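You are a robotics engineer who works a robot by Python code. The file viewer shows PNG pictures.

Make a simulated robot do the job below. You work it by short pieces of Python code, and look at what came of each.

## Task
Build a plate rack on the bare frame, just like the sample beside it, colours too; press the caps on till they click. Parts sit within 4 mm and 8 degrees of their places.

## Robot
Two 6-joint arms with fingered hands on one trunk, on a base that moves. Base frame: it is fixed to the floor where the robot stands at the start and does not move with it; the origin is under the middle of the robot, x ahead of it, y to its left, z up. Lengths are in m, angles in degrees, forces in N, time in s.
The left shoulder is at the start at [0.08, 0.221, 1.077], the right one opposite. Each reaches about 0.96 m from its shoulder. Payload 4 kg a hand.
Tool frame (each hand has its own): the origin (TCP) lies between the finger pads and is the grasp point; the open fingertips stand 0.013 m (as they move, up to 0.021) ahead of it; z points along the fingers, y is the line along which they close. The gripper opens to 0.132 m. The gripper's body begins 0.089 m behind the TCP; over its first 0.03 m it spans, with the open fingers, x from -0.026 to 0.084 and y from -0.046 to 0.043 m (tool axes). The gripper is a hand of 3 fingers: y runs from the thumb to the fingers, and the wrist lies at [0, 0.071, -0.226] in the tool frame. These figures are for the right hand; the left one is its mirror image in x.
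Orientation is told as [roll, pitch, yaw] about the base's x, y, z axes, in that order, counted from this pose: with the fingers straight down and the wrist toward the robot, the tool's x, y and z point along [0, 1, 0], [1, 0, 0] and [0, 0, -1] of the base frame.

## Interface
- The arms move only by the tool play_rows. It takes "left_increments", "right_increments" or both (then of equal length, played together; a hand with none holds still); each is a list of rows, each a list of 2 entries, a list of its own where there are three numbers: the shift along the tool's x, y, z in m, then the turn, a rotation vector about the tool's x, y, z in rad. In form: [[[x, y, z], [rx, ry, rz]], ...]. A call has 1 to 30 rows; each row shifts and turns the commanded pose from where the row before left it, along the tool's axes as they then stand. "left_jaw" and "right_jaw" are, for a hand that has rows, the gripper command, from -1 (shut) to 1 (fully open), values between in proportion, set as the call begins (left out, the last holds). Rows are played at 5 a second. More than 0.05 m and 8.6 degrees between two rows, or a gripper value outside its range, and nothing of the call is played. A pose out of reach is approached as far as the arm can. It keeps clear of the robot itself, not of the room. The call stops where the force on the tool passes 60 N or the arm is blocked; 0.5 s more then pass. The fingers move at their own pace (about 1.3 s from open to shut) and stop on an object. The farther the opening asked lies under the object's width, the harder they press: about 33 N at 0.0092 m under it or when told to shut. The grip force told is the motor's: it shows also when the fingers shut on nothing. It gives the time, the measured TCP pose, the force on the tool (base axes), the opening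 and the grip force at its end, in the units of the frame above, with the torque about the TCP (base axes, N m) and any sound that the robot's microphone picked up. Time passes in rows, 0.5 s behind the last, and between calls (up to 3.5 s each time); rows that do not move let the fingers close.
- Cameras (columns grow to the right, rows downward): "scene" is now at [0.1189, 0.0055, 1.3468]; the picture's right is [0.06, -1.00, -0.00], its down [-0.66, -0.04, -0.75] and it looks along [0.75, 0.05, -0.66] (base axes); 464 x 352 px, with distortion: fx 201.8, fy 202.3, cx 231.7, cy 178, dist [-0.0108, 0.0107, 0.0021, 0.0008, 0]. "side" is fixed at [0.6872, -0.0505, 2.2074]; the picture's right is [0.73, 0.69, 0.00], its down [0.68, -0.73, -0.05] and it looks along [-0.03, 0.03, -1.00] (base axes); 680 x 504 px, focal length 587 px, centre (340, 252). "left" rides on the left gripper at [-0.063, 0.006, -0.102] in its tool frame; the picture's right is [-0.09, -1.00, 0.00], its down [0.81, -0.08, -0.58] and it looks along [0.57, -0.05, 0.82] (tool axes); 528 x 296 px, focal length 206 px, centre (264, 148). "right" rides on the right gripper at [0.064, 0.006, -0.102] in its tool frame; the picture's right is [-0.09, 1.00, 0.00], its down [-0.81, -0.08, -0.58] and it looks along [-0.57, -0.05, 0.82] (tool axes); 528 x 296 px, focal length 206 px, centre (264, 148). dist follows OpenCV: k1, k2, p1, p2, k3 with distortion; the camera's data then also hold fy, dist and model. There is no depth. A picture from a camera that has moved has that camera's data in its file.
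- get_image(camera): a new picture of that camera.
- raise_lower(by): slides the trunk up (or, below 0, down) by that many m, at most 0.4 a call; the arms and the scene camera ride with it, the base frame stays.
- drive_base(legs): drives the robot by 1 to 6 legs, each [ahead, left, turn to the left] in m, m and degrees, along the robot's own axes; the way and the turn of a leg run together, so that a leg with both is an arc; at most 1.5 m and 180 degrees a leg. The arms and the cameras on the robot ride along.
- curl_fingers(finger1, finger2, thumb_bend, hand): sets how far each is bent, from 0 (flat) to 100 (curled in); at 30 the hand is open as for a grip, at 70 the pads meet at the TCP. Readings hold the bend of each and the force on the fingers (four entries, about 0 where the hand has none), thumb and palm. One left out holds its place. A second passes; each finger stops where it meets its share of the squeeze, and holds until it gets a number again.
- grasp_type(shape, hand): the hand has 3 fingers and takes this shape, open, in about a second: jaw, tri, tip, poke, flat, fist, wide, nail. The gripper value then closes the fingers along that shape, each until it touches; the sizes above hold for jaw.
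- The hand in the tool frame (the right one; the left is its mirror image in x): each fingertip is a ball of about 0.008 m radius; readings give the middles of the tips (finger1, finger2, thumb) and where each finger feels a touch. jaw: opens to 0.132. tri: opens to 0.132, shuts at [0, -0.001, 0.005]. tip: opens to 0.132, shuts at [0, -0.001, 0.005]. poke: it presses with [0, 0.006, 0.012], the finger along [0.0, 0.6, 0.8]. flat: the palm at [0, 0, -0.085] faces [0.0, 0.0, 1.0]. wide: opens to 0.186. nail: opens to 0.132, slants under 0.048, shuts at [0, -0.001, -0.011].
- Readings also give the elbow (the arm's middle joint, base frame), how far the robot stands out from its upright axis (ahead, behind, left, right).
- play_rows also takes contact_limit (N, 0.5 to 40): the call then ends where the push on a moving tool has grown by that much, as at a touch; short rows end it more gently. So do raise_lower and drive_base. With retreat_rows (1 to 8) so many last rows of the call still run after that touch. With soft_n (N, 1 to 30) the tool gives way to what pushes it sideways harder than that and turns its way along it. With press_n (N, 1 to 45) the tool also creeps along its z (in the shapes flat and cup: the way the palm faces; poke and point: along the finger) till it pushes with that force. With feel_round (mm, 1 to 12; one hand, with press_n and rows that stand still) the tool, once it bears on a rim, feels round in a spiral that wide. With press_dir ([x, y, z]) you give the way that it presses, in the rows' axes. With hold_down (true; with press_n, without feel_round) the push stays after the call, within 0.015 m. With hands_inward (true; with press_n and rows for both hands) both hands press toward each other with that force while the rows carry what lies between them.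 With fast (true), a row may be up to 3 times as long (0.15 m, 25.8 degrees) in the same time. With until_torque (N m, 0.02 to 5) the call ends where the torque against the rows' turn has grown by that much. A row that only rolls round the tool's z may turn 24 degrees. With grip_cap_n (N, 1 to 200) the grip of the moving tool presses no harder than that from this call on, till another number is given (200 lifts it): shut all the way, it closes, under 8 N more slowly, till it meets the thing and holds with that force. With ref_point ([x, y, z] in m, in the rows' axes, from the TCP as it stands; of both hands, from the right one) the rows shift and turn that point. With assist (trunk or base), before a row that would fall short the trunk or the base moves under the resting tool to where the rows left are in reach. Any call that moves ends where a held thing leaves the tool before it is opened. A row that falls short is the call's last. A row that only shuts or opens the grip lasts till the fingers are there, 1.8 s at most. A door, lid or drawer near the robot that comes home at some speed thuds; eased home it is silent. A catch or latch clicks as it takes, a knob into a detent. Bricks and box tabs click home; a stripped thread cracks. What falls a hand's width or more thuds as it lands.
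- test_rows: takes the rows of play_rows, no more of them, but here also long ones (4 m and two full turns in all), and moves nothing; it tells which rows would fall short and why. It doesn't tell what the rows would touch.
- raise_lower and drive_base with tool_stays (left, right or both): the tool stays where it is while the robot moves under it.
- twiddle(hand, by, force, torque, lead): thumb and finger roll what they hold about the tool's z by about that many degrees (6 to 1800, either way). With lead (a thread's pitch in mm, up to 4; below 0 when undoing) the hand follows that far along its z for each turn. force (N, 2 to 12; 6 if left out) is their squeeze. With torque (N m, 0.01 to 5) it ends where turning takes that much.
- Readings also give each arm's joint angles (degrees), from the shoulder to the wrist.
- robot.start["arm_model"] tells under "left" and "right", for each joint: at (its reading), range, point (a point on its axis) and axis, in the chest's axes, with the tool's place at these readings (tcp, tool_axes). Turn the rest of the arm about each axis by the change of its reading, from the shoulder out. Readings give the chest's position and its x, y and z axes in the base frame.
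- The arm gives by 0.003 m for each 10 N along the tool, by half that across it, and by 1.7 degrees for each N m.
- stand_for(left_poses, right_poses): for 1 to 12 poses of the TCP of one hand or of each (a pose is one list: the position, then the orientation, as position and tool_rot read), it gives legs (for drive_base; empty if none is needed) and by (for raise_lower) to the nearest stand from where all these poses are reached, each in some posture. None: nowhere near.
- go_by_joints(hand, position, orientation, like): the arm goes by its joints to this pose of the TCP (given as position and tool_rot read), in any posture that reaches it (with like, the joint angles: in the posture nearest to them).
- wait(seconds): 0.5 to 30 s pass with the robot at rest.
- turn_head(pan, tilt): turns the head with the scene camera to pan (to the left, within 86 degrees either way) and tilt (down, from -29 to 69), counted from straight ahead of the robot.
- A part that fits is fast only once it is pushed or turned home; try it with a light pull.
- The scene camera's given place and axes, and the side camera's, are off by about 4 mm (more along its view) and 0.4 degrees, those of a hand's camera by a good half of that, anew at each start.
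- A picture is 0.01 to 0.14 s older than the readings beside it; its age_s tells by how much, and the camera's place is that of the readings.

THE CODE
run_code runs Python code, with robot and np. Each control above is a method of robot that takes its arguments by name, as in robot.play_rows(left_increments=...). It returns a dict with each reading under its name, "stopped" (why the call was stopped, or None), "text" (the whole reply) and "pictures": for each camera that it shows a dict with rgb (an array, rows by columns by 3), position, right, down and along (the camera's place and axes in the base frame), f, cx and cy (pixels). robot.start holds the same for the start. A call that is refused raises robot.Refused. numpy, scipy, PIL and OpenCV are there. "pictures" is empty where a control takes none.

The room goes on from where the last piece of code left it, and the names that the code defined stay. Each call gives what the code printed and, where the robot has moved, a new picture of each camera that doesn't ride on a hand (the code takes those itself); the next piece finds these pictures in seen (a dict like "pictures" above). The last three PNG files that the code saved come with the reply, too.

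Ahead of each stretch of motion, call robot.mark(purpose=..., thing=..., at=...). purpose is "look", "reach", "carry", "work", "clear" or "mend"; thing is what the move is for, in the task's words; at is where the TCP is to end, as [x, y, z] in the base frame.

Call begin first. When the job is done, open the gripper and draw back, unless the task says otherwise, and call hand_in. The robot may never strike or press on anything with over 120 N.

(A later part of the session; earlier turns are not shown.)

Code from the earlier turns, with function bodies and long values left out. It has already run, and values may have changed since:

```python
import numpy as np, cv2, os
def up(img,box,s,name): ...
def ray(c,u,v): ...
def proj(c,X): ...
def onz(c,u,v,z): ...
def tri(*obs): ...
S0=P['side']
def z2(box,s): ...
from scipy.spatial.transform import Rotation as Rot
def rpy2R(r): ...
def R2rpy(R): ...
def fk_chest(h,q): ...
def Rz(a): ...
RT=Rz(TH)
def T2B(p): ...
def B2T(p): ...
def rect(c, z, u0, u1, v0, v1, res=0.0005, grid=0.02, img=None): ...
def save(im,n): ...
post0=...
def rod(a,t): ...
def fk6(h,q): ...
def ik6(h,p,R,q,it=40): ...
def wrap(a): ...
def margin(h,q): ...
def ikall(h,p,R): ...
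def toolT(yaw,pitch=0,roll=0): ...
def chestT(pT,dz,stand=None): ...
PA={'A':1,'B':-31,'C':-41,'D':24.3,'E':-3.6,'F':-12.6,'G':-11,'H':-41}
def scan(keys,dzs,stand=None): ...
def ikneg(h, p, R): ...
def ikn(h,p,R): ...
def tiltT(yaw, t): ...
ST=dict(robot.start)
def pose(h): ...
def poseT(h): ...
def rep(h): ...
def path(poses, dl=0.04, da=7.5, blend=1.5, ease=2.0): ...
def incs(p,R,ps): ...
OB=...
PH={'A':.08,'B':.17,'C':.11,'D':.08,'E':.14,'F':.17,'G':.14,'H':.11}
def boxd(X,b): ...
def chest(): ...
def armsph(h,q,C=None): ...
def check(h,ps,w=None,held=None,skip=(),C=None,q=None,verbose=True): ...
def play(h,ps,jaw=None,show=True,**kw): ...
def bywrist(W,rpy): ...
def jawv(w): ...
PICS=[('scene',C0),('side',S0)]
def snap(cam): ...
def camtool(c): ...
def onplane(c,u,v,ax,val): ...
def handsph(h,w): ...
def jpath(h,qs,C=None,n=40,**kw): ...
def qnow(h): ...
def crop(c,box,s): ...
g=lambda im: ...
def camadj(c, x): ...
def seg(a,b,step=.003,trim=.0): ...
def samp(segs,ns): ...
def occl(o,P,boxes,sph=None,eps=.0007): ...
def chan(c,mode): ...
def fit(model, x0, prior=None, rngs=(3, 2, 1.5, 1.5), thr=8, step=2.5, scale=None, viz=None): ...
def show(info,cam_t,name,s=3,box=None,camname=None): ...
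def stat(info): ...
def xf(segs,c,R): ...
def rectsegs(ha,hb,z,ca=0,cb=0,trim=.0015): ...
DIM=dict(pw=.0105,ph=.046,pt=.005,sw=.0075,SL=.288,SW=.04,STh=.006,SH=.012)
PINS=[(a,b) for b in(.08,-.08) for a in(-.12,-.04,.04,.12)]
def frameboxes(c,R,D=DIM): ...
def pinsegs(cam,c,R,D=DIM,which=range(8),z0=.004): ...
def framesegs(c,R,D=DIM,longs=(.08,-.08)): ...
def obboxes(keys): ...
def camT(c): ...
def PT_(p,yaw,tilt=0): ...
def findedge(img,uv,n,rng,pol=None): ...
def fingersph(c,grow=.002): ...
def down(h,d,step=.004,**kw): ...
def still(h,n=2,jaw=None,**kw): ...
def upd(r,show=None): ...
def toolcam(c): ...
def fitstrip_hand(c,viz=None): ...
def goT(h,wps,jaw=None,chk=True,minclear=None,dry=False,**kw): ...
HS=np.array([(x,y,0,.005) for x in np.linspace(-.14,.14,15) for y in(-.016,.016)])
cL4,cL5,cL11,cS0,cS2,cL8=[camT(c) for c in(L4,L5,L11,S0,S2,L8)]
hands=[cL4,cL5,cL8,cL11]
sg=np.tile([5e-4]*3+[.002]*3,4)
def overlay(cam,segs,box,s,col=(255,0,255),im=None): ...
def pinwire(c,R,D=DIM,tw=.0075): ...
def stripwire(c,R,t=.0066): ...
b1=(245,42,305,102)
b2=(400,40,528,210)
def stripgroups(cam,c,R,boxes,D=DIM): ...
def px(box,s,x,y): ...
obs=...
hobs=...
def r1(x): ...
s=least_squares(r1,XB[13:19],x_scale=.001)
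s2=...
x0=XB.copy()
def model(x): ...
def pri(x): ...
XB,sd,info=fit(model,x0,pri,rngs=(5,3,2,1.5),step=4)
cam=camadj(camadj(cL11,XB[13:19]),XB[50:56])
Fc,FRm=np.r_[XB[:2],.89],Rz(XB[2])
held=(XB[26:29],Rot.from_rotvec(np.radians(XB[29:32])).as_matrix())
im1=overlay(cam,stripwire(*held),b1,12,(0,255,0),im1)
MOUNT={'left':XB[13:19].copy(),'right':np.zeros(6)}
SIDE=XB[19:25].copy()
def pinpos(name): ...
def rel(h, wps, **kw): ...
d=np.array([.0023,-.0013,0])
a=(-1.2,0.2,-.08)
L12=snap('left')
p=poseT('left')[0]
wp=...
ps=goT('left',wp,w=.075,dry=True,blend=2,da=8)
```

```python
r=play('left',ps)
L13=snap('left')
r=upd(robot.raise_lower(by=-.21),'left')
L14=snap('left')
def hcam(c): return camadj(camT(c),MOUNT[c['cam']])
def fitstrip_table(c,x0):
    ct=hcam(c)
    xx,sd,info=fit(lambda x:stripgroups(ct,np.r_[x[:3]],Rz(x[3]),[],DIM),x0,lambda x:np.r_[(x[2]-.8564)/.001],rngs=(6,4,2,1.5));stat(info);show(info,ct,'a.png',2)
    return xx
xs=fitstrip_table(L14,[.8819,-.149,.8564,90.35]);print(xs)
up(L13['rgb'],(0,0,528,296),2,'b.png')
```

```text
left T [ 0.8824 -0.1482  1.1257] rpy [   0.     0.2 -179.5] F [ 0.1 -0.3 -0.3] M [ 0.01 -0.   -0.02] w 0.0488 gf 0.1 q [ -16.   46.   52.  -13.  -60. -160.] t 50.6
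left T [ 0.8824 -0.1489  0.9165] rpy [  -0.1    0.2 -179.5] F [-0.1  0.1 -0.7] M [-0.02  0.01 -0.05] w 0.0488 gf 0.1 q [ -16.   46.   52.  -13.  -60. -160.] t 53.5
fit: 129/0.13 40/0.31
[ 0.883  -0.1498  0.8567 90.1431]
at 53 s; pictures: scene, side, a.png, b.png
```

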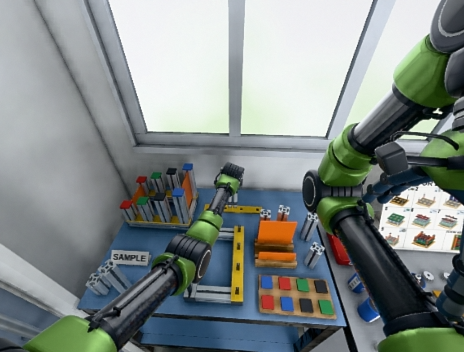

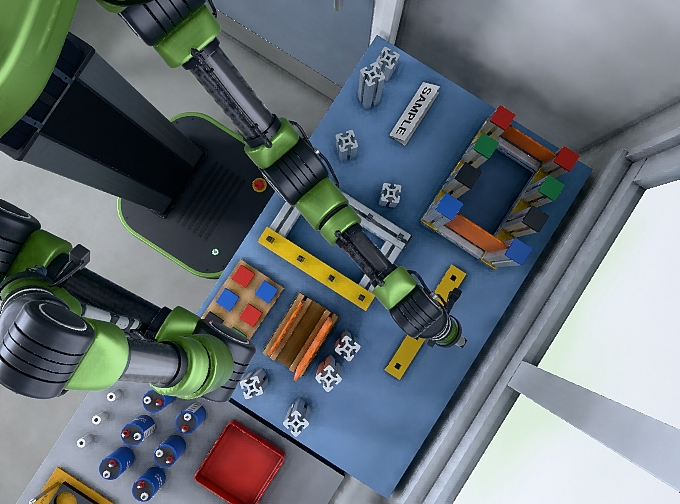

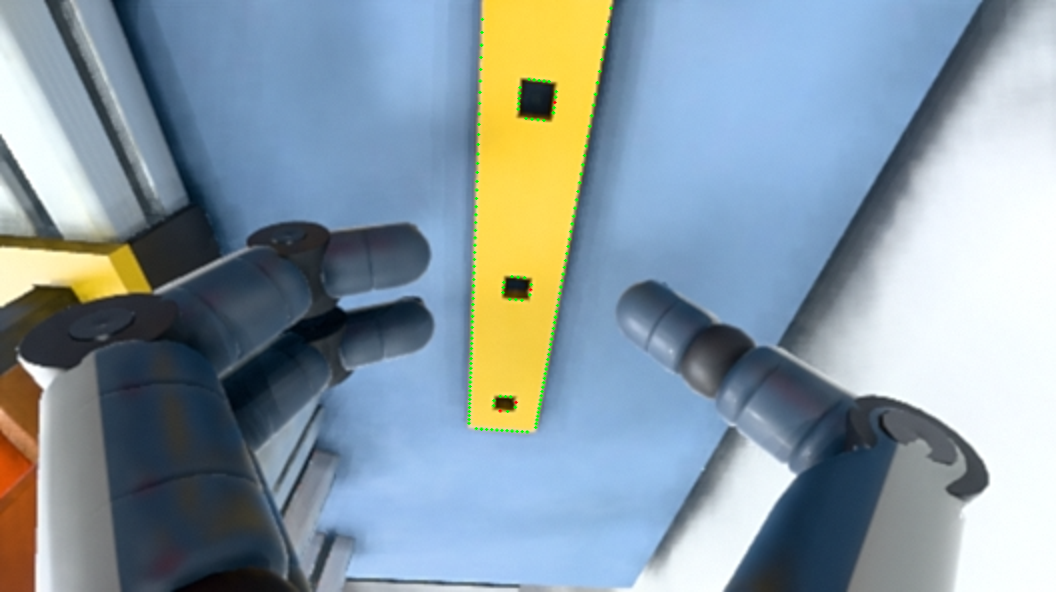

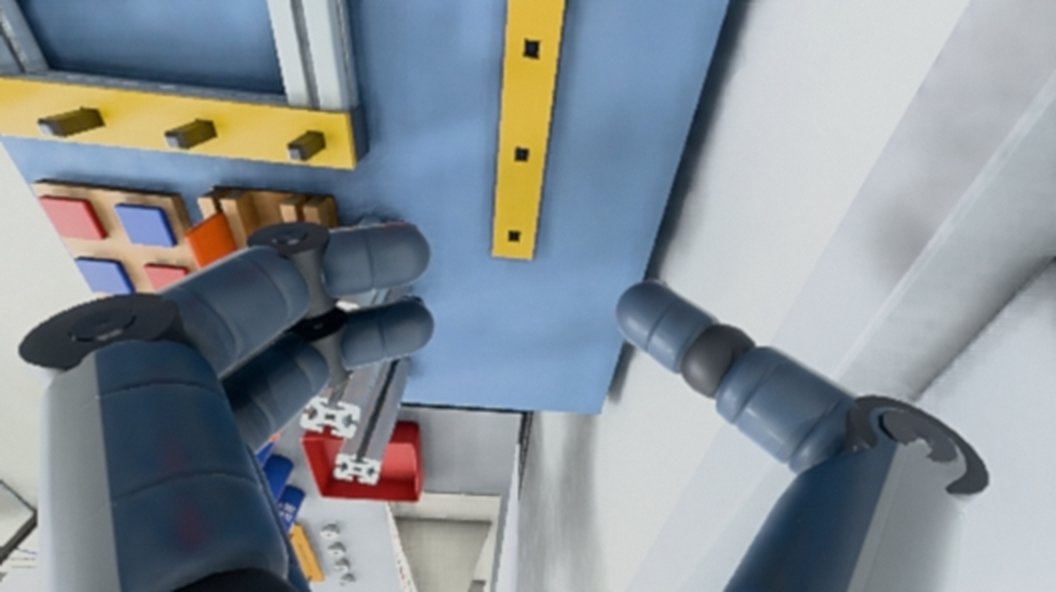

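```python
r=goT('left',[((.882,-.1498,.885),toolT(180.15)),((.882,-.1498,.858),toolT(180.15))],dl=.025,w=.05)
r=down('left',.014,step=.002,contact_limit=2.5);print(ST.get('left_touch'))
L15=snap('left');xs=fitstrip_table(L15,[.883,-.1498,.8564,90.15]);print(xs)
S3=snap('side');ch=chan(camT(S3),'y')[...,0];cs=camadj(camT(S3),SIDE)
ends=[ch[int(round(v)),int(round(u))] for u,v in proj(cs,[(.883,-.015,.856),(.883,-.285,.856),(.883,.005,.856),(.883,-.305,.856)])];print(ends)
if abs(xs[0]-.883)<.003 and abs(xs[1]+.1498)<.004 and ends[1]>50 and ends[3]<0:
    r=still('left',1,jaw=-1,grip_cap_n=15);print(ST.get('left_touch'),ST['left_fingertips'])
    robot.mark(purpose='carry',thing='second yellow strip',at=T2B((.604,-.023,.896)).tolist())
    r=down('left',-.024,step=.008);print(ST.get('left_touch'),ST['left_fingertips'])
    L16=snap('left');print(fitstrip_hand(L16,'a.png'))
```

```text
rows 5 joint margin (np.float64(11.8), 'j7', 0) max dq 4 q end [ -16.   48.   38.  -14.  -49. -158.] | clear: hand-top -5mm@4, hand-frame 73mm@4, hand-window 82mm@0, arm-E 84mm@4, hand-E 84mm@4, hand-pR4 88mm@3
left T [ 0.8822 -0.1487  0.8577] rpy [ -0.2  -0.1 180. ] F [-0.5 -0.4  0. ] M [-0.02 -0.01 -0.03] w 0.0488 gf 0.0 q [ -16.   47.   40.  -14.  -50. -158.] t 55.0
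STOPPED: stopped in row 7 (left hand): the force on the tool changed by as much as was asked; the commanded pose now lies on the row's line, as far along as the tool got
left T [ 0.883  -0.1498  0.849 ] rpy [ -0.2   0.  179.9] F [-0.8 -0.6  2.4] M [ 0.02 -0.06  0.  ] w 0.0488 gf 0.0 q [ -16.   48.   38.  -15.  -48. -157.] t 56.8
[None, None, [0.0013, -0.0342, -0.0014]]
fit: 131/0.06 56/0.15
[ 0.884  -0.1485  0.857  90.1357]
[np.float32(134.0), np.float32(126.5), np.float32(-46.0), np.float32(-51.5)]
left T [ 0.8822 -0.1512  0.8512] rpy [  -0.2    0.3 -179.8] F [-0.5 -0.   4.6] M [-0.01 -0.11 -0.03] w 0.0323 gf 11.8 q [ -16.   48.   38.  -15.  -48. -157.] t 58.2
[[-0.0116, 0.0181, -0.0101], [0.0121, 0.0186, -0.0109], [0.0007, -0.0217, -0.0057]] [[-0.0122, 0.0246, -0.0115], [0.012, 0.0236, -0.0113], [0.0001, -0.0235, -0.0143]]
left T [ 0.8804 -0.1494  0.8739] rpy [  -0.2    0.  -179.9] F [ 0.7  0.3 -0.9] M [ 0.03  0.04 -0.03] w 0.0307 gf 15.0 q [ -16.   47.   45.  -14.  -53. -159.] t 59.5
[[-0.0116, 0.0168, -0.0092], [0.0114, 0.0167, -0.0086], [-0.0007, -0.0229, -0.0033]] [[-0.012, 0.0223, -0.0121], [0.0113, 0.0218, -0.0115], [0.0, -0.0231, -0.0139]]
fit: 112/0.07 55/0.18
[ 0.0006 -0.0043 -0.0116 -8.1026 -0.0407  0.0374]
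at 60 s; pictures: scene, side, a.png
```

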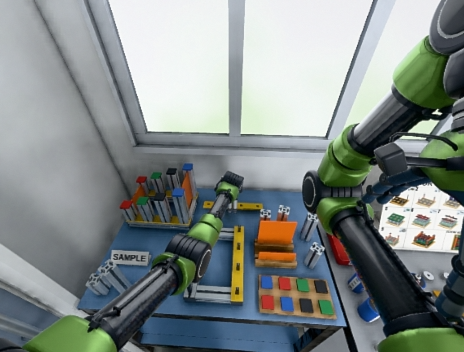

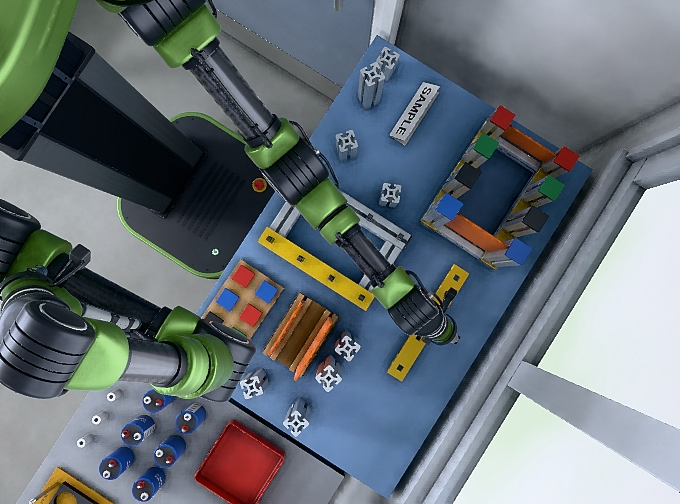

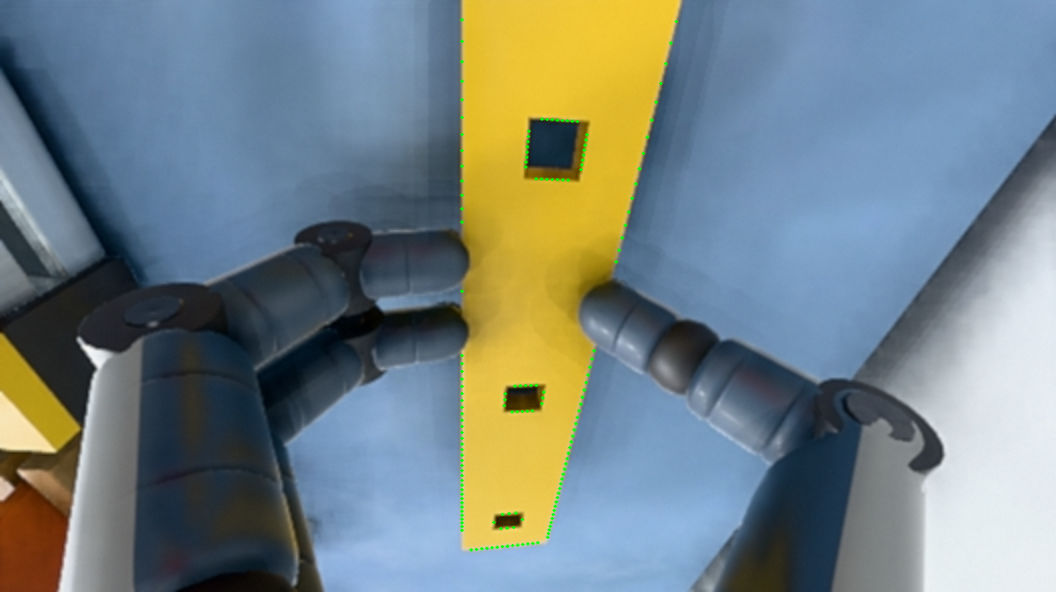

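```python
def fitstrip_hand(c,x0,viz=None):
    ct=hcam(c);p,R=c['tool'];p=B2T(p);R=RT.T@R;Rs=np.diag([1,-1,-1.])
    xx,sd,info=fit(lambda x:stripgroups(ct,p+R@x[:3],R@Rot.from_rotvec(np.radians(x[3:6])).as_matrix()@Rs,[],DIM),x0,None,rngs=(8,5,3,1.5,1.5));stat(info)
    if viz:show(info,ct,viz,2)
    return xx
h0=fitstrip_hand(L16,[.002,-.004,-.005,-8,0,0]);print(h0)
r=upd(robot.wait(seconds=1.5));L17=snap('left');h1=fitstrip_hand(L17,h0);print(h1,ST.get('left_touch'))
if abs(h1[2]-h0[2])<.0003 and abs(h1[3]-h0[3])<.7:
    r=upd(robot.raise_lower(by=.11),'left');print(ST.get('left_touch'),ST['trunk travel left (down, up)'])
    L18=snap('left');h2=fitstrip_hand(L18,h1,'a.png');print(h2)
```

```text
fit: 112/0.07 55/0.18
[-0.0006 -0.0054 -0.005  -8.1298  0.0875 -0.2062]
fit: 111/0.07 55/0.18
[-0.0006 -0.0052 -0.005  -7.8184  0.056  -0.2152] [[-0.0123, 0.0168, -0.0089], [0.0122, 0.0174, -0.0091], [0.0005, -0.0235, -0.0027]]
left T [ 0.8825 -0.1496  0.9833] rpy [  -0.2    0.  -179.9] F [-0.6 -0.2 -0.3] M [ 0.01 -0.01 -0.01] w 0.0307 gf 15.2 q [ -16.   47.   44.  -14.  -53. -159.] t 63.0
[[-0.0122, 0.0184, -0.0076], [0.012, 0.0178, -0.0081], [0.0002, -0.0225, -0.0041]] [-0.725, 0.115]
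fit: 113/0.09 52/0.26
[-0.0006 -0.0021 -0.0061 -3.3133  0.2643 -0.284 ]
at 63 s; pictures: scene, side, a.png
```

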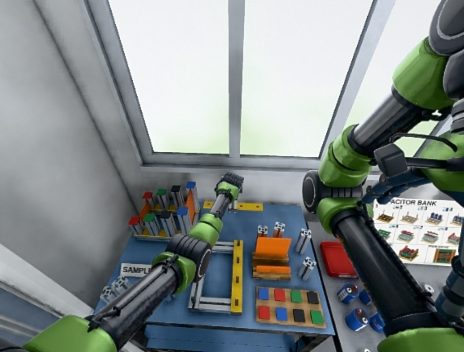

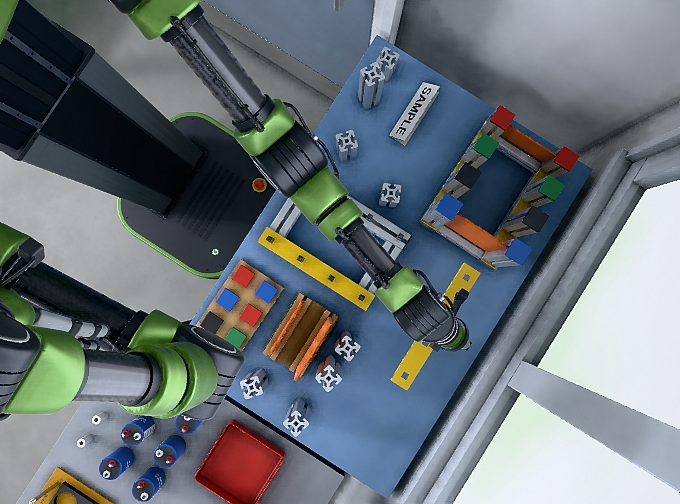

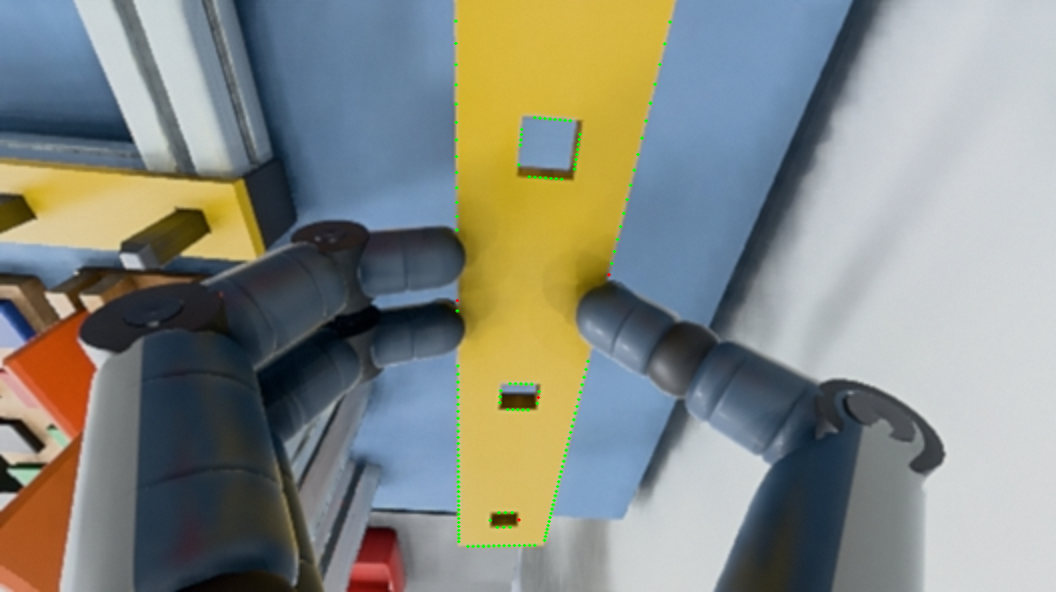

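```python
r=upd(robot.raise_lower(by=.10),'left');print(ST.get('left_touch'))
LR=Fc+FRm@np.array([0,.08,0]);print(LR)
wp=[((.80,-.13,1.03),toolT(-145)),((.70,-.085,.985),toolT(-103)),((LR[0],LR[1]-.001,.962),toolT(-89.7)),((LR[0],LR[1]-.001,.949),toolT(-89.7))]
r=goT('left',wp,held=HS,w=.075,blend=3,dl=.025,da=6);print(ST.get('left_touch'))
L19=snap('left');up(L19['rgb'],(0,0,528,296),2,'a.png');S4=snap('side')
```

```text
left T [ 0.8826 -0.148   1.0832] rpy [  -0.2    0.  -179.9] F [ 0.2 -0.  -1.4] M [-0.01 -0.03  0.01] w 0.0307 gf 15.3 q [ -16.   47.   45.  -14.  -53. -159.] t 64.9
[[-0.0128, 0.0187, -0.008], [0.0117, 0.018, -0.0079], [0.0005, -0.0218, -0.0038]]
[ 0.6045 -0.0233  0.89  ]
rows 20 joint margin (np.float64(12.6), 'j6', 17) max dq 7 q end [ -17.    8.   84.  -39. -102.  -77.] | clear: held-pL4 10mm@19, held-pL1 11mm@19, held-pL3 11mm@19, held-pL2 11mm@19, hand-pL3 26mm@16, held-D 26mm@19
left T [ 0.6018 -0.0251  0.9503] rpy [  0.   -0.2 -89.5] F [-0.3 -1.1  0. ] M [ 0.03 -0.02 -0.01] w 0.0306 gf 15.0 q [ -17.    7.   84.  -38. -102.  -77.] t 69.5
[[-0.0116, 0.0182, -0.0078], [0.0121, 0.0175, -0.0078], [-0.0001, -0.0214, -0.004]]
at 69 s; pictures: scene, side, a.png
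```

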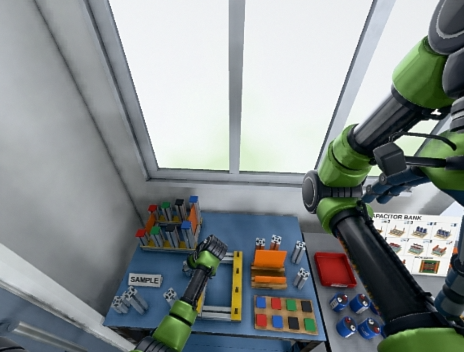

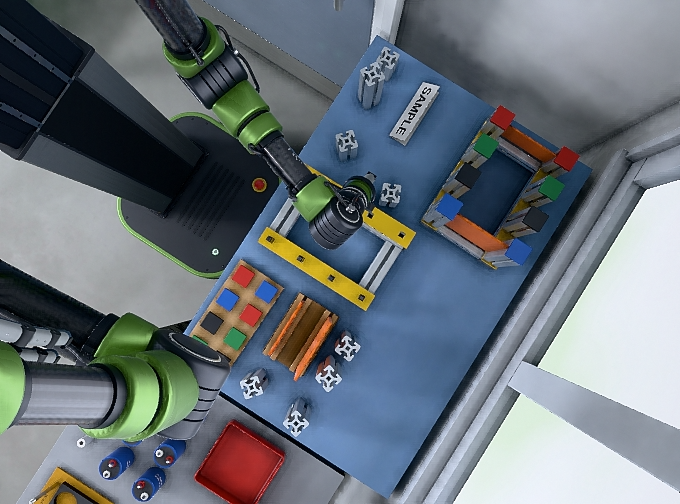

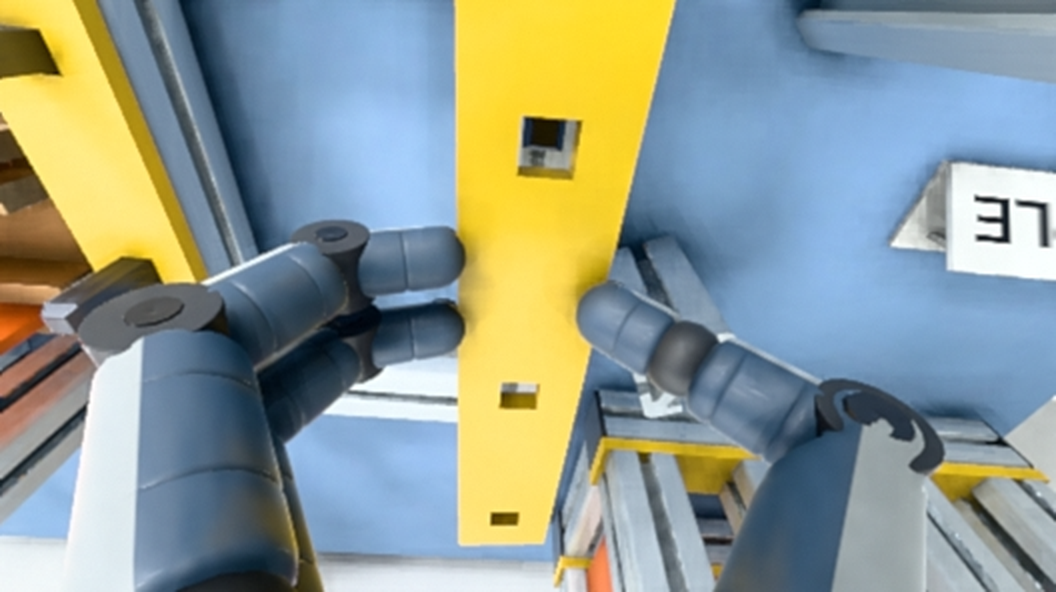

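```python
c19=hcam(L19);cS4=camadj(camT(S4),SIDE);b1=(248,45,308,105)
hx=fitstrip_hand(L19,h2);p,R=poseT('left');hc=p+R@hx[:3];hR=R@Rot.from_rotvec(np.radians(hx[3:6])).as_matrix()@np.diag([1,-1,-1.])
print(hc,Rot.from_matrix(hR).as_rotvec(degrees=True))
def pintop(cam,k,c,R,h=.0054,z=.041):
    a,b=PINS[k];s_,i_=rectsegs(h,h,z,a,b,.001)
    return xf(s_,c,R),[-R@v for v in i_]
RRc=Fc+FRm@np.array([0,-.08,.0064])
def model(x):
    cam=camadj(c19,x[:6]);held=(x[6:9],Rot.from_rotvec(np.radians(x[9:12])).as_matrix())
    HB=[(held[0]-[0,0,.0035],held[1],(.144,.021,.0045))];B=frameboxes(Fc,FRm)+HB
    G=stripgroups(cam,*held,[],DIM)+stripgroups(cS4,*held,[(np.array([.55,-.04,1.1]),np.eye(3),(.09,.1,.1))],DIM)
    s,n=framesegs(Fc,FRm,longs=());G.append(dict(cam=cam,segs=s,inside=n,mode='g',boxes=B))
    s,n=pinsegs(cam,Fc,FRm,which=range(4,8),z0=.009);G.append(dict(cam=cam,segs=s,inside=n,mode='g',boxes=B))
    s,n=pintop(cam,1,Fc,FRm);G.append(dict(cam=cam,segs=[s[0],s[2]],inside=[n[0],n[2]],mode='g',w=2))
    for cc_ in(cam,cS4):G+=stripgroups(cc_,RRc+[x[12],x[13],0],FRm@Rz(x[14]),B+[(np.array([.6,-.08,1.15]),np.eye(3),(.06,.06,.1))]*(cc_ is cS4),DIM)[:1]
    return G
XC,sd,info=fit(model,np.r_[np.zeros(6),hc,Rot.from_matrix(hR).as_rotvec(degrees=True),0,0,0],lambda x:np.r_[x[:3]/7e-4,x[3:6]/.002,x[12:14]/5e-4,x[14]/.3],rngs=(4,3,2,1.5));stat(info);print(XC);print(sd)
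cam=camadj(c19,XC[:6]);held=(XC[6:9],Rot.from_rotvec(np.radians(XC[9:12])).as_matrix())
im1=overlay(cam,pinwire(Fc,FRm),b1,12);im1=overlay(cam,stripwire(*held),b1,12,(0,255,0),im1);save(np.hstack([crop(cam,b1,12),im1]),'a.png');show(info,c19,'b.png',2)
print('to go',LR-(held[0]+held[1]@[0,0,-.0064]))
```

```text
fit: 110/0.21 52/0.22
[ 0.6038 -0.0229  0.9539] [-3.751  -0.1157  0.7808]
fit: 110/0.22 52/0.21 45/0.14 7/0.16 27/0.39 24/0.25 6/0.19 25/0.16 112/0.10
[ 0.0001 -0.0012 -0.0002 -0.0022  0.0021  0.0023  0.6029 -0.0227  0.9535 -3.5687 -0.2307  0.7498  0.0002  0.0006  0.0544]
[0.0002 0.0003 0.0003 0.0013 0.0015 0.0012 0.0002 0.0001 0.0003 0.6959 0.1204 0.0693 0.0003 0.0001 0.1019]
to go [ 0.0015 -0.0002 -0.0571]
at 69 s; pictures: a.png, b.png
```

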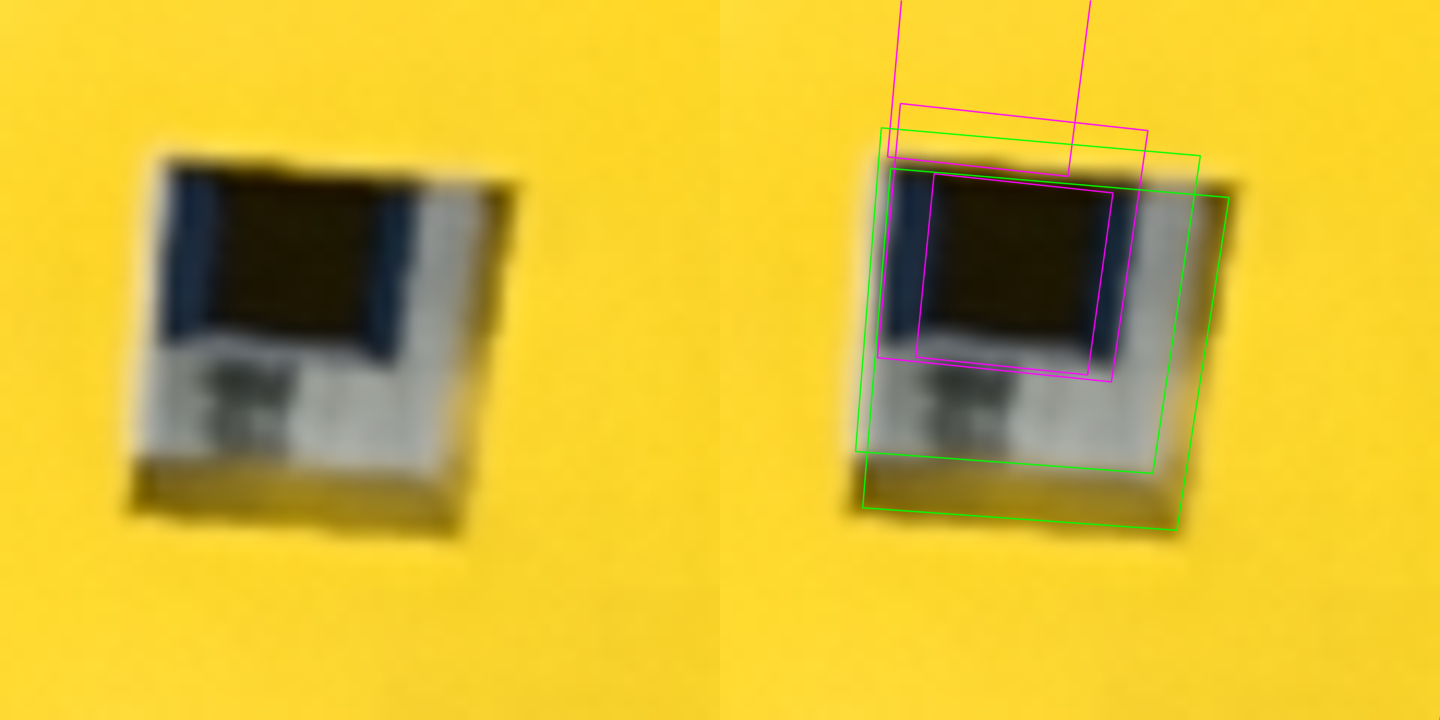

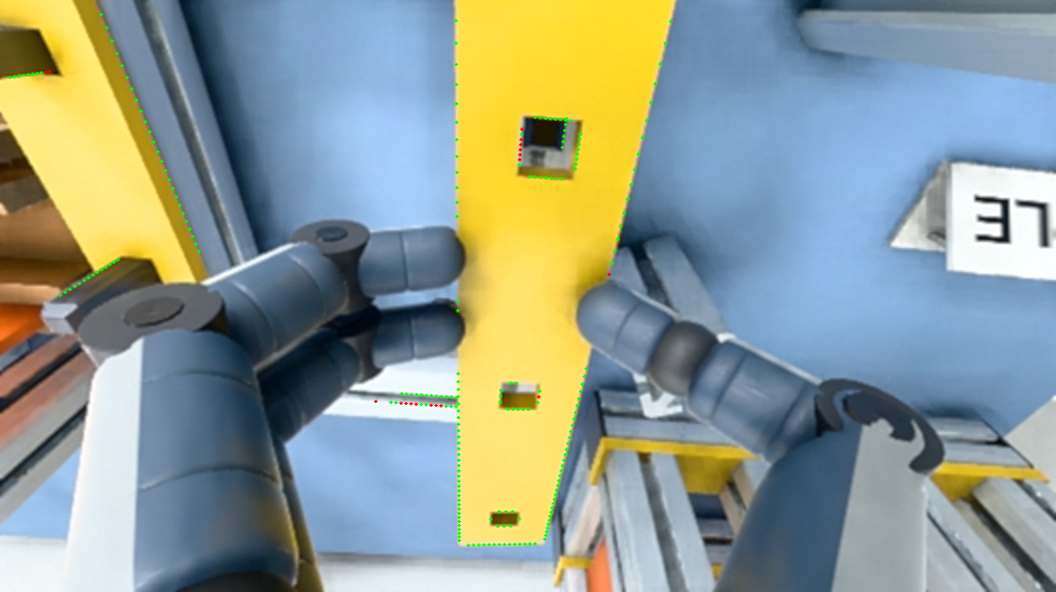

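```python
d=np.array([.0007,.0000,0]);a=(2.3,0.1,-.42)
r=rel('left',[(d+[0,0,-.004],a),(d+[0,0,-.063],a)],dl=.004,blend=.5,ease=1,contact_limit=4)
print(ST.get('left_touch'))
L20=snap('left');up(L20['rgb'],(0,0,528,296),2,'a.png')
```

```text
STOPPED: stopped in row 17 (left hand): the force on the tool changed by as much as was asked; the commanded pose now lies on the row's line, as far along as the tool got
left T [ 0.6028 -0.0258  0.8955] rpy [ -0.3   2.  -90.1] F [-1.5  0.1  0.8] M [ 0.    0.01 -0.01] w 0.0302 gf 14.9 q [-18.  10.  72. -39. -96. -70.] t 73.3
[[-0.0118, 0.0168, -0.0078], [0.011, 0.0173, -0.0083], [-0.0003, -0.0218, -0.0028]]
at 73 s; pictures: scene, side, a.png
```

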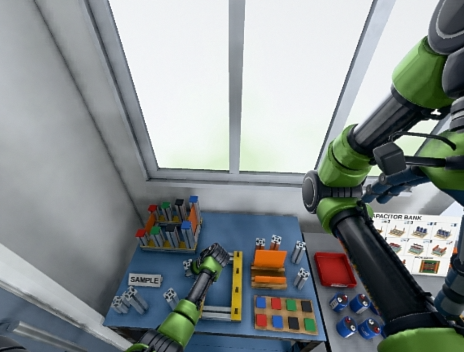

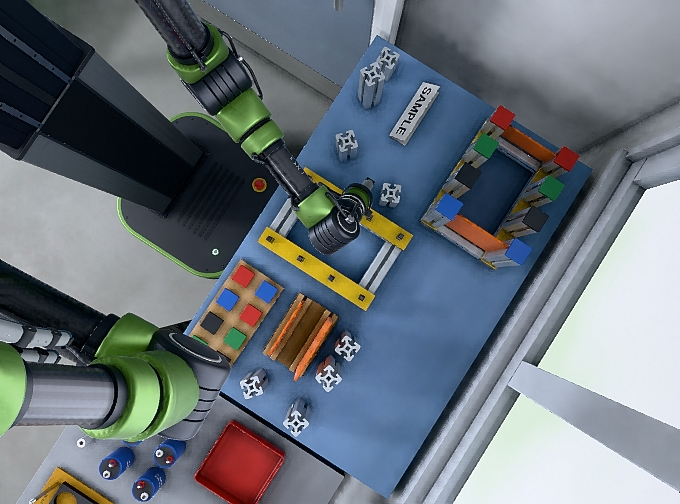

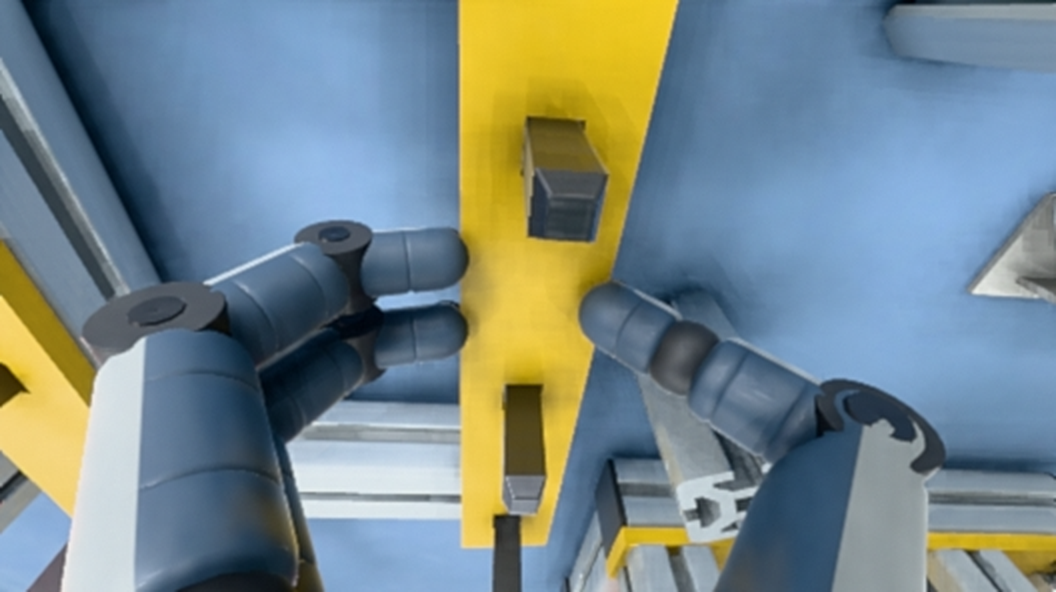

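```python
PD=dict(a=.02,rc=.0038,s=.0044,lip=.0046,fl=.0088,ho=.0043)
def postsegs_top(D=PD):
    S=[];I=[];a,s=D['a'],D['s']
    for k in range(4):
        Q=Rz(90*k)
        for sg in(1,-1):
            S.append((Q@[a,sg*(s+.0008),0],Q@[a,sg*(a-D['rc']),0]));I.append(Q@[-1,0,0.])
            S.append((Q@[a-.0008,sg*s,0],Q@[a-D['lip']+.0008,sg*s,0]));I.append(Q@[0,sg,0.])
        S.append((Q@[D['fl'],-.004,0],Q@[D['fl'],.004,0]));I.append(Q@[-1,0,0.])
        S.append((Q@[D['ho'],-.003,0],Q@[D['ho'],.003,0]));I.append(Q@[1,0,0.])
    return S,I
def postgroups(cam,c,R,H,boxes=(),sides=True,top=True,z0=.004,zb=0,D=PD):
    G=[];boxes=list(boxes)
    if top:
        S,I=postsegs_top(D);G.append(dict(cam=cam,segs=xf(S,c,R),inside=[R@v for v in I],mode='g',boxes=boxes))
    if sides:
        o=R.T@(cam['position']-c);a,rc=D['a'],D['rc'];S=[];I=[];S2=[]
        cs=np.array([(i*(a-rc),j*(a-rc)) for i in(-1,1) for j in(-1,1)]);d=-o[:2]
        if np.linalg.norm(d)>.035:
            for sg in(1,-1):
                best=None
                for q_ in cs:
                    v=q_-o[:2];L_=np.linalg.norm(v);an=np.arctan2(v[1],v[0])+sg*np.arcsin(rc/L_);tp=o[:2]+np.sqrt(L_**2-rc**2)*np.array([np.cos(an),np.sin(an)])
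                    e=sg*np.arctan2(d[0]*(tp-o[:2])[1]-d[1]*(tp-o[:2])[0],d@(tp-o[:2]))
                    if best is None or e>best[0]:best=(e,tp)
                S2.append(((*best[1],-z0),(*best[1],-H+.003+zb)))
        for k in range(4):
            Q=Rz(90*k);oo=Q.T@o
            if oo[0]-a>.5*abs(oo[1]) and oo[0]>a+.01:
                for sg in(1,-1):
                    S.append((Q@[a,sg*D['s'],-z0],Q@[a,sg*D['s'],-H+.003+zb]));I.append(R@Q@[0,sg,0.])
                    if zb==0:S2.append((Q@[a,sg*(D['s']+.001),-H],Q@[a,sg*(a-rc),-H]))
        if S:G.append(dict(cam=cam,segs=xf(S,c,R),inside=I,mode='g',boxes=boxes,w=.7))
        if S2:G.append(dict(cam=cam,segs=xf(S2,c,R),inside=None,mode='c',boxes=boxes,w=.7,thr=6))
    return G
cSa=camadj(camT(S0),SIDE);S5=snap('side');cSb=camadj(camT(S5),SIDE)
POST={}
for k,(p_,h_) in post0.items():
    X=onz(cSa,*p_,.85+h_);out=[]
    for cs_ in(cSa,cSb):
        xx,sd,info=fit(lambda x:postgroups(cs_,np.r_[x[:2],.85+h_],Rz(x[2]),h_,sides=False),[X[0],X[1],PA[k]],None,rngs=(1.5,1,1),step=.8);out.append(xx)
    POST[k]=out[0];print(k,h_,out[0],out[1],end=' ');stat(info)
    OB[k]=(out[0][0],out[0][1],.02,.02,.85,.85+h_,out[0][2])
```

```text
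A 0.08 [0.4864 0.2967 2.9739] [0.4863 0.2967 3.1593] fit: 83/0.10
B 0.17 [  0.4907   0.2176 -29.738 ] [  0.4906   0.2176 -29.8188] fit: 84/0.06
C 0.11 [  0.514    0.0842 -39.4345] [  0.5141   0.0842 -39.3865] fit: 84/0.09
D 0.08 [ 0.655   0.0463 24.8105] [ 0.655   0.0463 24.6942] fit: 84/0.13
E 0.14 [ 0.7546 -0.2851 -4.4649] [ 0.7545 -0.2851 -4.3917] fit: 84/0.12
F 0.17 [  0.7528  -0.3538 -15.5812] [  0.7528  -0.3538 -15.5536] fit: 85/0.07
G 0.14 [  0.7485  -0.4715 -12.4675] [  0.7485  -0.4715 -12.4617] fit: 84/0.07
H 0.11 [  0.6306  -0.4671 -38.2366] [  0.6306  -0.4671 -38.2521] fit: 84/0.08
at 73 s; pictures: none, as the robot has not moved
```

```python
OB['frame']=(Fc[0],Fc[1],.144,.10,.85,.8965,0.3)
robot.mark(purpose='clear',thing='yellow strip on the left rail',at=T2B((.603,-.025,.97)).tolist())
r=still('left',2,jaw=jawv(.049))
p=poseT('left')[0]
r=goT('left',[((p[0],p[1],.945),toolT(-90)),((.615,-.005,.975),toolT(-105))],w=.075,blend=1.5)
robot.mark(purpose='reach',thing='short post',at=T2B((*POST['D'][:2],.91)).tolist())
r=upd(robot.grasp_type(shape='jaw',hand='left'))
r=goT('left',[((*POST['D'][:2],.968),toolT(POST['D'][2]-180))],jaw=jawv(.058),w=.09)
def fitpost(c,x0,H,boxes=(),viz='a.png'):
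    ct=hcam(c)
    xx,sd,info=fit(lambda x:postgroups(ct,x[:3],Rz(x[3]),H,boxes),np.r_[x0[:2],.85+H,x0[2]],lambda x:np.r_[(x[2]-.85-H)/.002],rngs=(6,4,2,1.5),step=2);stat(info)
    if viz:show(info,ct,viz,2)
    return xx
L21=snap('left');xp=fitpost(L21,POST['D'],.08);print(xp)
```

```text
left T [ 0.6039 -0.0249  0.8961] rpy [ -0.3   1.9 -90.1] F [-0.  1.  0.] M [ 0.01 -0.03  0.02] w 0.0483 gf 0.0 q [-18.   9.  72. -39. -96. -70.] t 74.8
rows 6 joint margin (np.float64(15.2), 'j6', 2) max dq 7 q end [-15.   5.  90. -40. -94. -94.] | clear: hand-frame -7mm@0, hand-D 24mm@0, hand-pL2 32mm@3, hand-pL3 35mm@3, hand-top 40mm@0, hand-pL1 70mm@0
left T [ 0.6136 -0.0053  0.9737] rpy [  -0.1    0.1 -105. ] F [-0.   0.4 -0.4] M [-0.02 -0.01 -0.02] w 0.0483 gf 0.1 q [-15.   5.  91. -40. -95. -94.] t 76.4
rows 9 joint margin (np.float64(21.8), 'j6', 0) max dq 9 q end [  -2.    2.   93.  -20.  -60. -148.] | clear: hand-D 28mm@4, hand-pL2 28mm@3, hand-pL3 33mm@4, hand-sample 36mm@8, hand-frame 59mm@6, hand-C 71mm@8
left T [0.6549 0.0456 0.9691] rpy [   0.1    0.5 -155.2] F [-0.2  0.4  0.1] M [0.02 0.03 0.01] w 0.0576 gf 0.0 q [  -2.    2.   94.  -20.  -60. -148.] t 79.5
fit: 103/0.21 22/0.85 32/0.52
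[ 0.6563  0.0477  0.9294 24.5772]
at 80 s; pictures: scene, side, a.png
```

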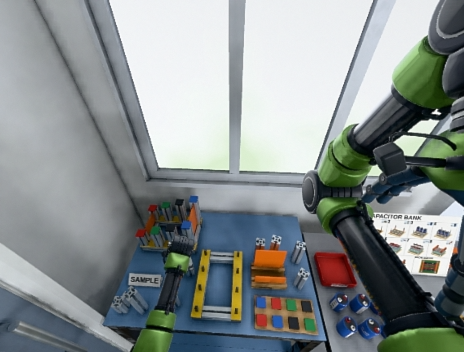

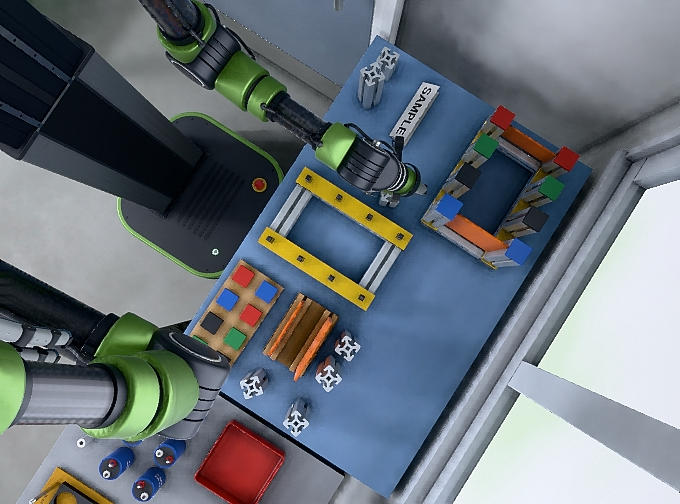

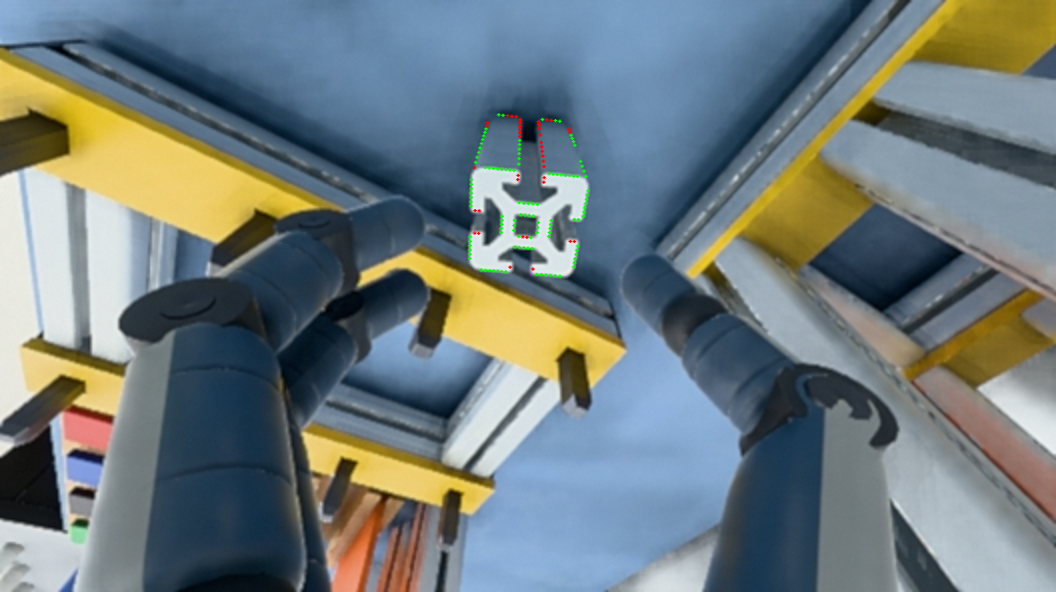

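```python
def mounttool(h):
    Ts=[camtool({k:v for k,v in c.items() if not k.startswith('_')}) for n,c in PICS if n==h]
    pos=np.mean([t['position'] for t in Ts],0);M=Rot.from_matrix([np.stack([t['right'],t['down'],t['along']],1) for t in Ts]).mean().as_matrix()
    print(h,len(Ts),'given mount',pos,'sd',np.std([t['position'] for t in Ts],0))
    return pos,M
GM={'left':mounttool('left')}
def tcam(c):
    # the hand camera in its tool frame, with the mount error taken out
    pos,M=GM[c['cam']];d={k:v for k,v in c.items() if not k.startswith('_')}
    d['position']=pos;d['right'],d['down'],d['along']=M.T;d['cx']=c['cx']-.5;d['cy']=c['cy']-.5
    d['tool']=(np.zeros(3),RT.copy())
    return camadj(d,MOUNT[c['cam']])
print(tcam(L21)['position'])
def toolfromcam(camT_,h):
    t=tcam(next(c for n,c in PICS if n==h));Mt=np.stack([t['right'],t['down'],t['along']],1);M=np.stack([camT_['right'],camT_['down'],camT_['along']],1)
    R=M@Mt.T;return camT_['position']-R@t['position'],R
def fused(c):
    p1,R1=toolfromcam(hcam(c),c['cam']);p2,R2=B2T(c['tool'][0]),RT.T@c['tool'][1]
    return (p1+p2)/2,Rot.from_matrix([R1,R2]).mean().as_matrix()
ct=hcam(L21)
def model(x): return postgroups(ct,x[:3],Rz(x[3]),.08,D=dict(PD,s=x[4],fl=x[5],ho=x[6],rc=x[7]))
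xx,sd,info=fit(model,np.r_[xp,.004,.0088,.0043,.0038],None,rngs=(2,1.5,1.5),step=1.5);print(xx,sd);stat(info)
show(info,ct,'a.png',8,(220,45,310,150))
print(fused(L21)[0],toolfromcam(hcam(L21),'left')[0],poseT('left')[0])
```

```text
left 21 given mount [-0.064   0.0052 -0.1034] sd [0.001  0.0007 0.0008]
[-0.0653  0.0044 -0.0967]
[ 0.6563  0.0477  0.9294 24.8604  0.0036  0.009   0.004   0.0051] [0.0001 0.0001 0.0003 0.191  0.0001 0.0001 0.0001 0.0005]
fit: 133/0.11 32/0.43 44/0.28
[0.655  0.0464 0.969 ] [0.6551 0.0471 0.969 ] [0.6549 0.0456 0.9691]
at 80 s; pictures: a.png
```

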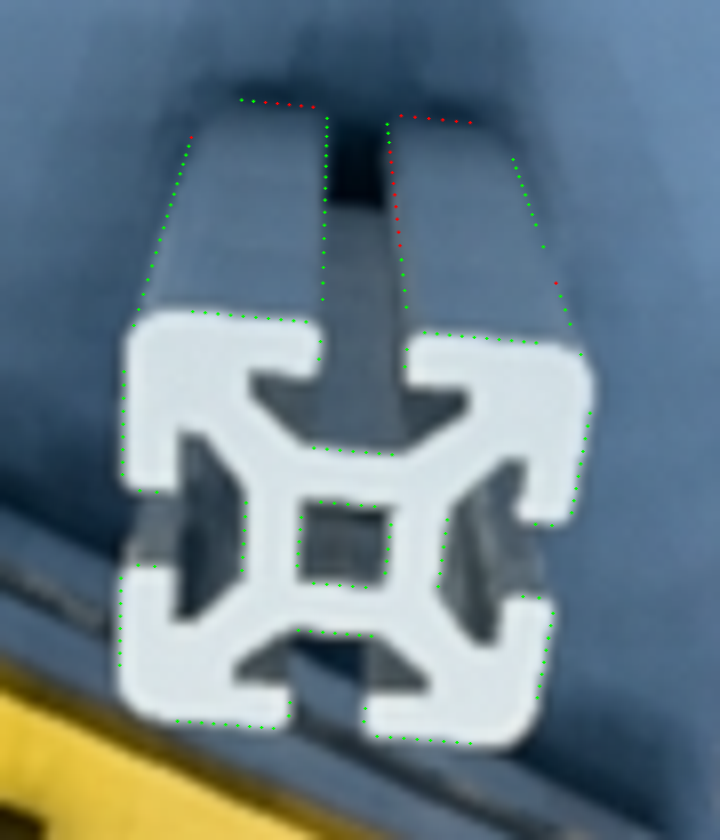

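```python
PD.update(s=.0038,fl=.009,ho=.004,rc=.0045)
def fitpost_tool(c,x0,H,viz='a.png',boxes=(),rngs=(6,4,2,1.5),sides=True,zb=0,tiltprior=3):
    # x: top centre in the tool frame, then rotation vector (deg) in tool axes
    ct=tcam(c);Rs=np.diag([1,-1,-1.])
    xx,sd,info=fit(lambda x:postgroups(ct,x[:3],Rot.from_rotvec(np.radians(x[3:6])).as_matrix()@Rs,H,boxes,sides=sides,zb=zb),x0,lambda x:np.r_[(x[3:5]-np.array(x0[3:5]))/tiltprior],rngs=rngs,step=2);stat(info)
    if viz:show(info,ct,viz,2)
    return xx,sd
def tomove(h,target_tool,yaw_tool,hold=(0,-.001)):
    # shift (T axes) and turn that bring a point seen in the tool frame onto the tool's axis
    p,R=poseT(h);return R@(np.array(target_tool)-np.r_[hold,0]),-yaw_tool
def grasp_post(h,k,depth,cam0,guess=None,cap=28):
    H=PH[k];p,R=fused(cam0);X=np.r_[POST[k][:2],.85+H] if guess is None else guess
    xp=fitpost(cam0,[X[0],X[1],POST[k][2]],H);print('seen',xp)
    pc,Rc=toolfromcam(hcam(cam0),h);d=xp[:3]-pc
    yaw=R2rpy(Rc)[2];dy=(xp[3]-yaw+45)%90-45
    Rn=toolT(R2rpy(R)[2]+dy);a=Rot.from_matrix(Rn@R.T).as_rotvec(degrees=True)
    d=d-Rn@np.array([0,-.001,0]);dz=.85+H-depth-p[2]
    print('shift',d[:2],'turn',a)
    if np.hypot(*d[:2])>.006 or abs(dy)>5: raise RuntimeError('post is not where expected')
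    rel(h,[(np.r_[d[:2],dz*.3],a),(np.r_[d[:2],dz],a)],dl=.025,blend=1)
    c=snap(h);xt,_=fitpost_tool(c,[0,-.001,-depth,0,0,0],H,tiltprior=.3);print('in tool',xt)
    if abs(xt[0])>.003 or abs(xt[1]+.001)>.003 or abs(xt[5])>3: raise RuntimeError('post off centre')
    still(h,1,jaw=-1,grip_cap_n=cap);print(ST.get(h+'_touch'),ST[h+'_finger forces'])
    return xt
xt=grasp_post('left','D',.021,L21)
L22=snap('left');print(fitpost_tool(L22,xt,.08))
```

```text
fit: 103/0.12 24/0.38 33/0.33
seen [ 0.6563  0.0477  0.9294 24.8276]
shift [0.0003 0.0002] turn [-0.1381  0.4674  0.1463]
left T [0.655  0.046  0.9077] rpy [  -0.1   -0.1 -155.2] F [-0.3 -0.3 -0.3] M [-0.03  0.02  0.02] w 0.0576 gf 0.1 q [  -2.    3.   82.  -22.  -51. -144.] t 81.0
fit: 141/0.11 46/0.38 64/0.14
in tool [-0.0014 -0.0008 -0.0201  0.0431  0.3973 -0.2501]
left T [0.6546 0.0457 0.9072] rpy [  -0.1   -0.1 -155.3] F [ 0.  -0.9 -0.3] M [-0.02  0.02 -0.03] w 0.0322 gf 26.6 q [  -2.    3.   82.  -23.  -51. -144.] t 83.0
[[-0.0121, 0.0172, 0.0054], [0.0111, 0.0169, 0.0043], [-0.0003, -0.023, 0.0056]] [10.8, 10.4, 0.1, 0.0, 34.0, 0.1]
fit: 150/0.16 47/0.64 58/0.13
(array([-0.0021, -0.0038, -0.0215,  0.3281,  0.5554, -1.2338]), array([0.0001, 0.    , 0.0001, 0.1039, 0.1009, 0.1412]))
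at 83 s; pictures: scene, side, a.png
```

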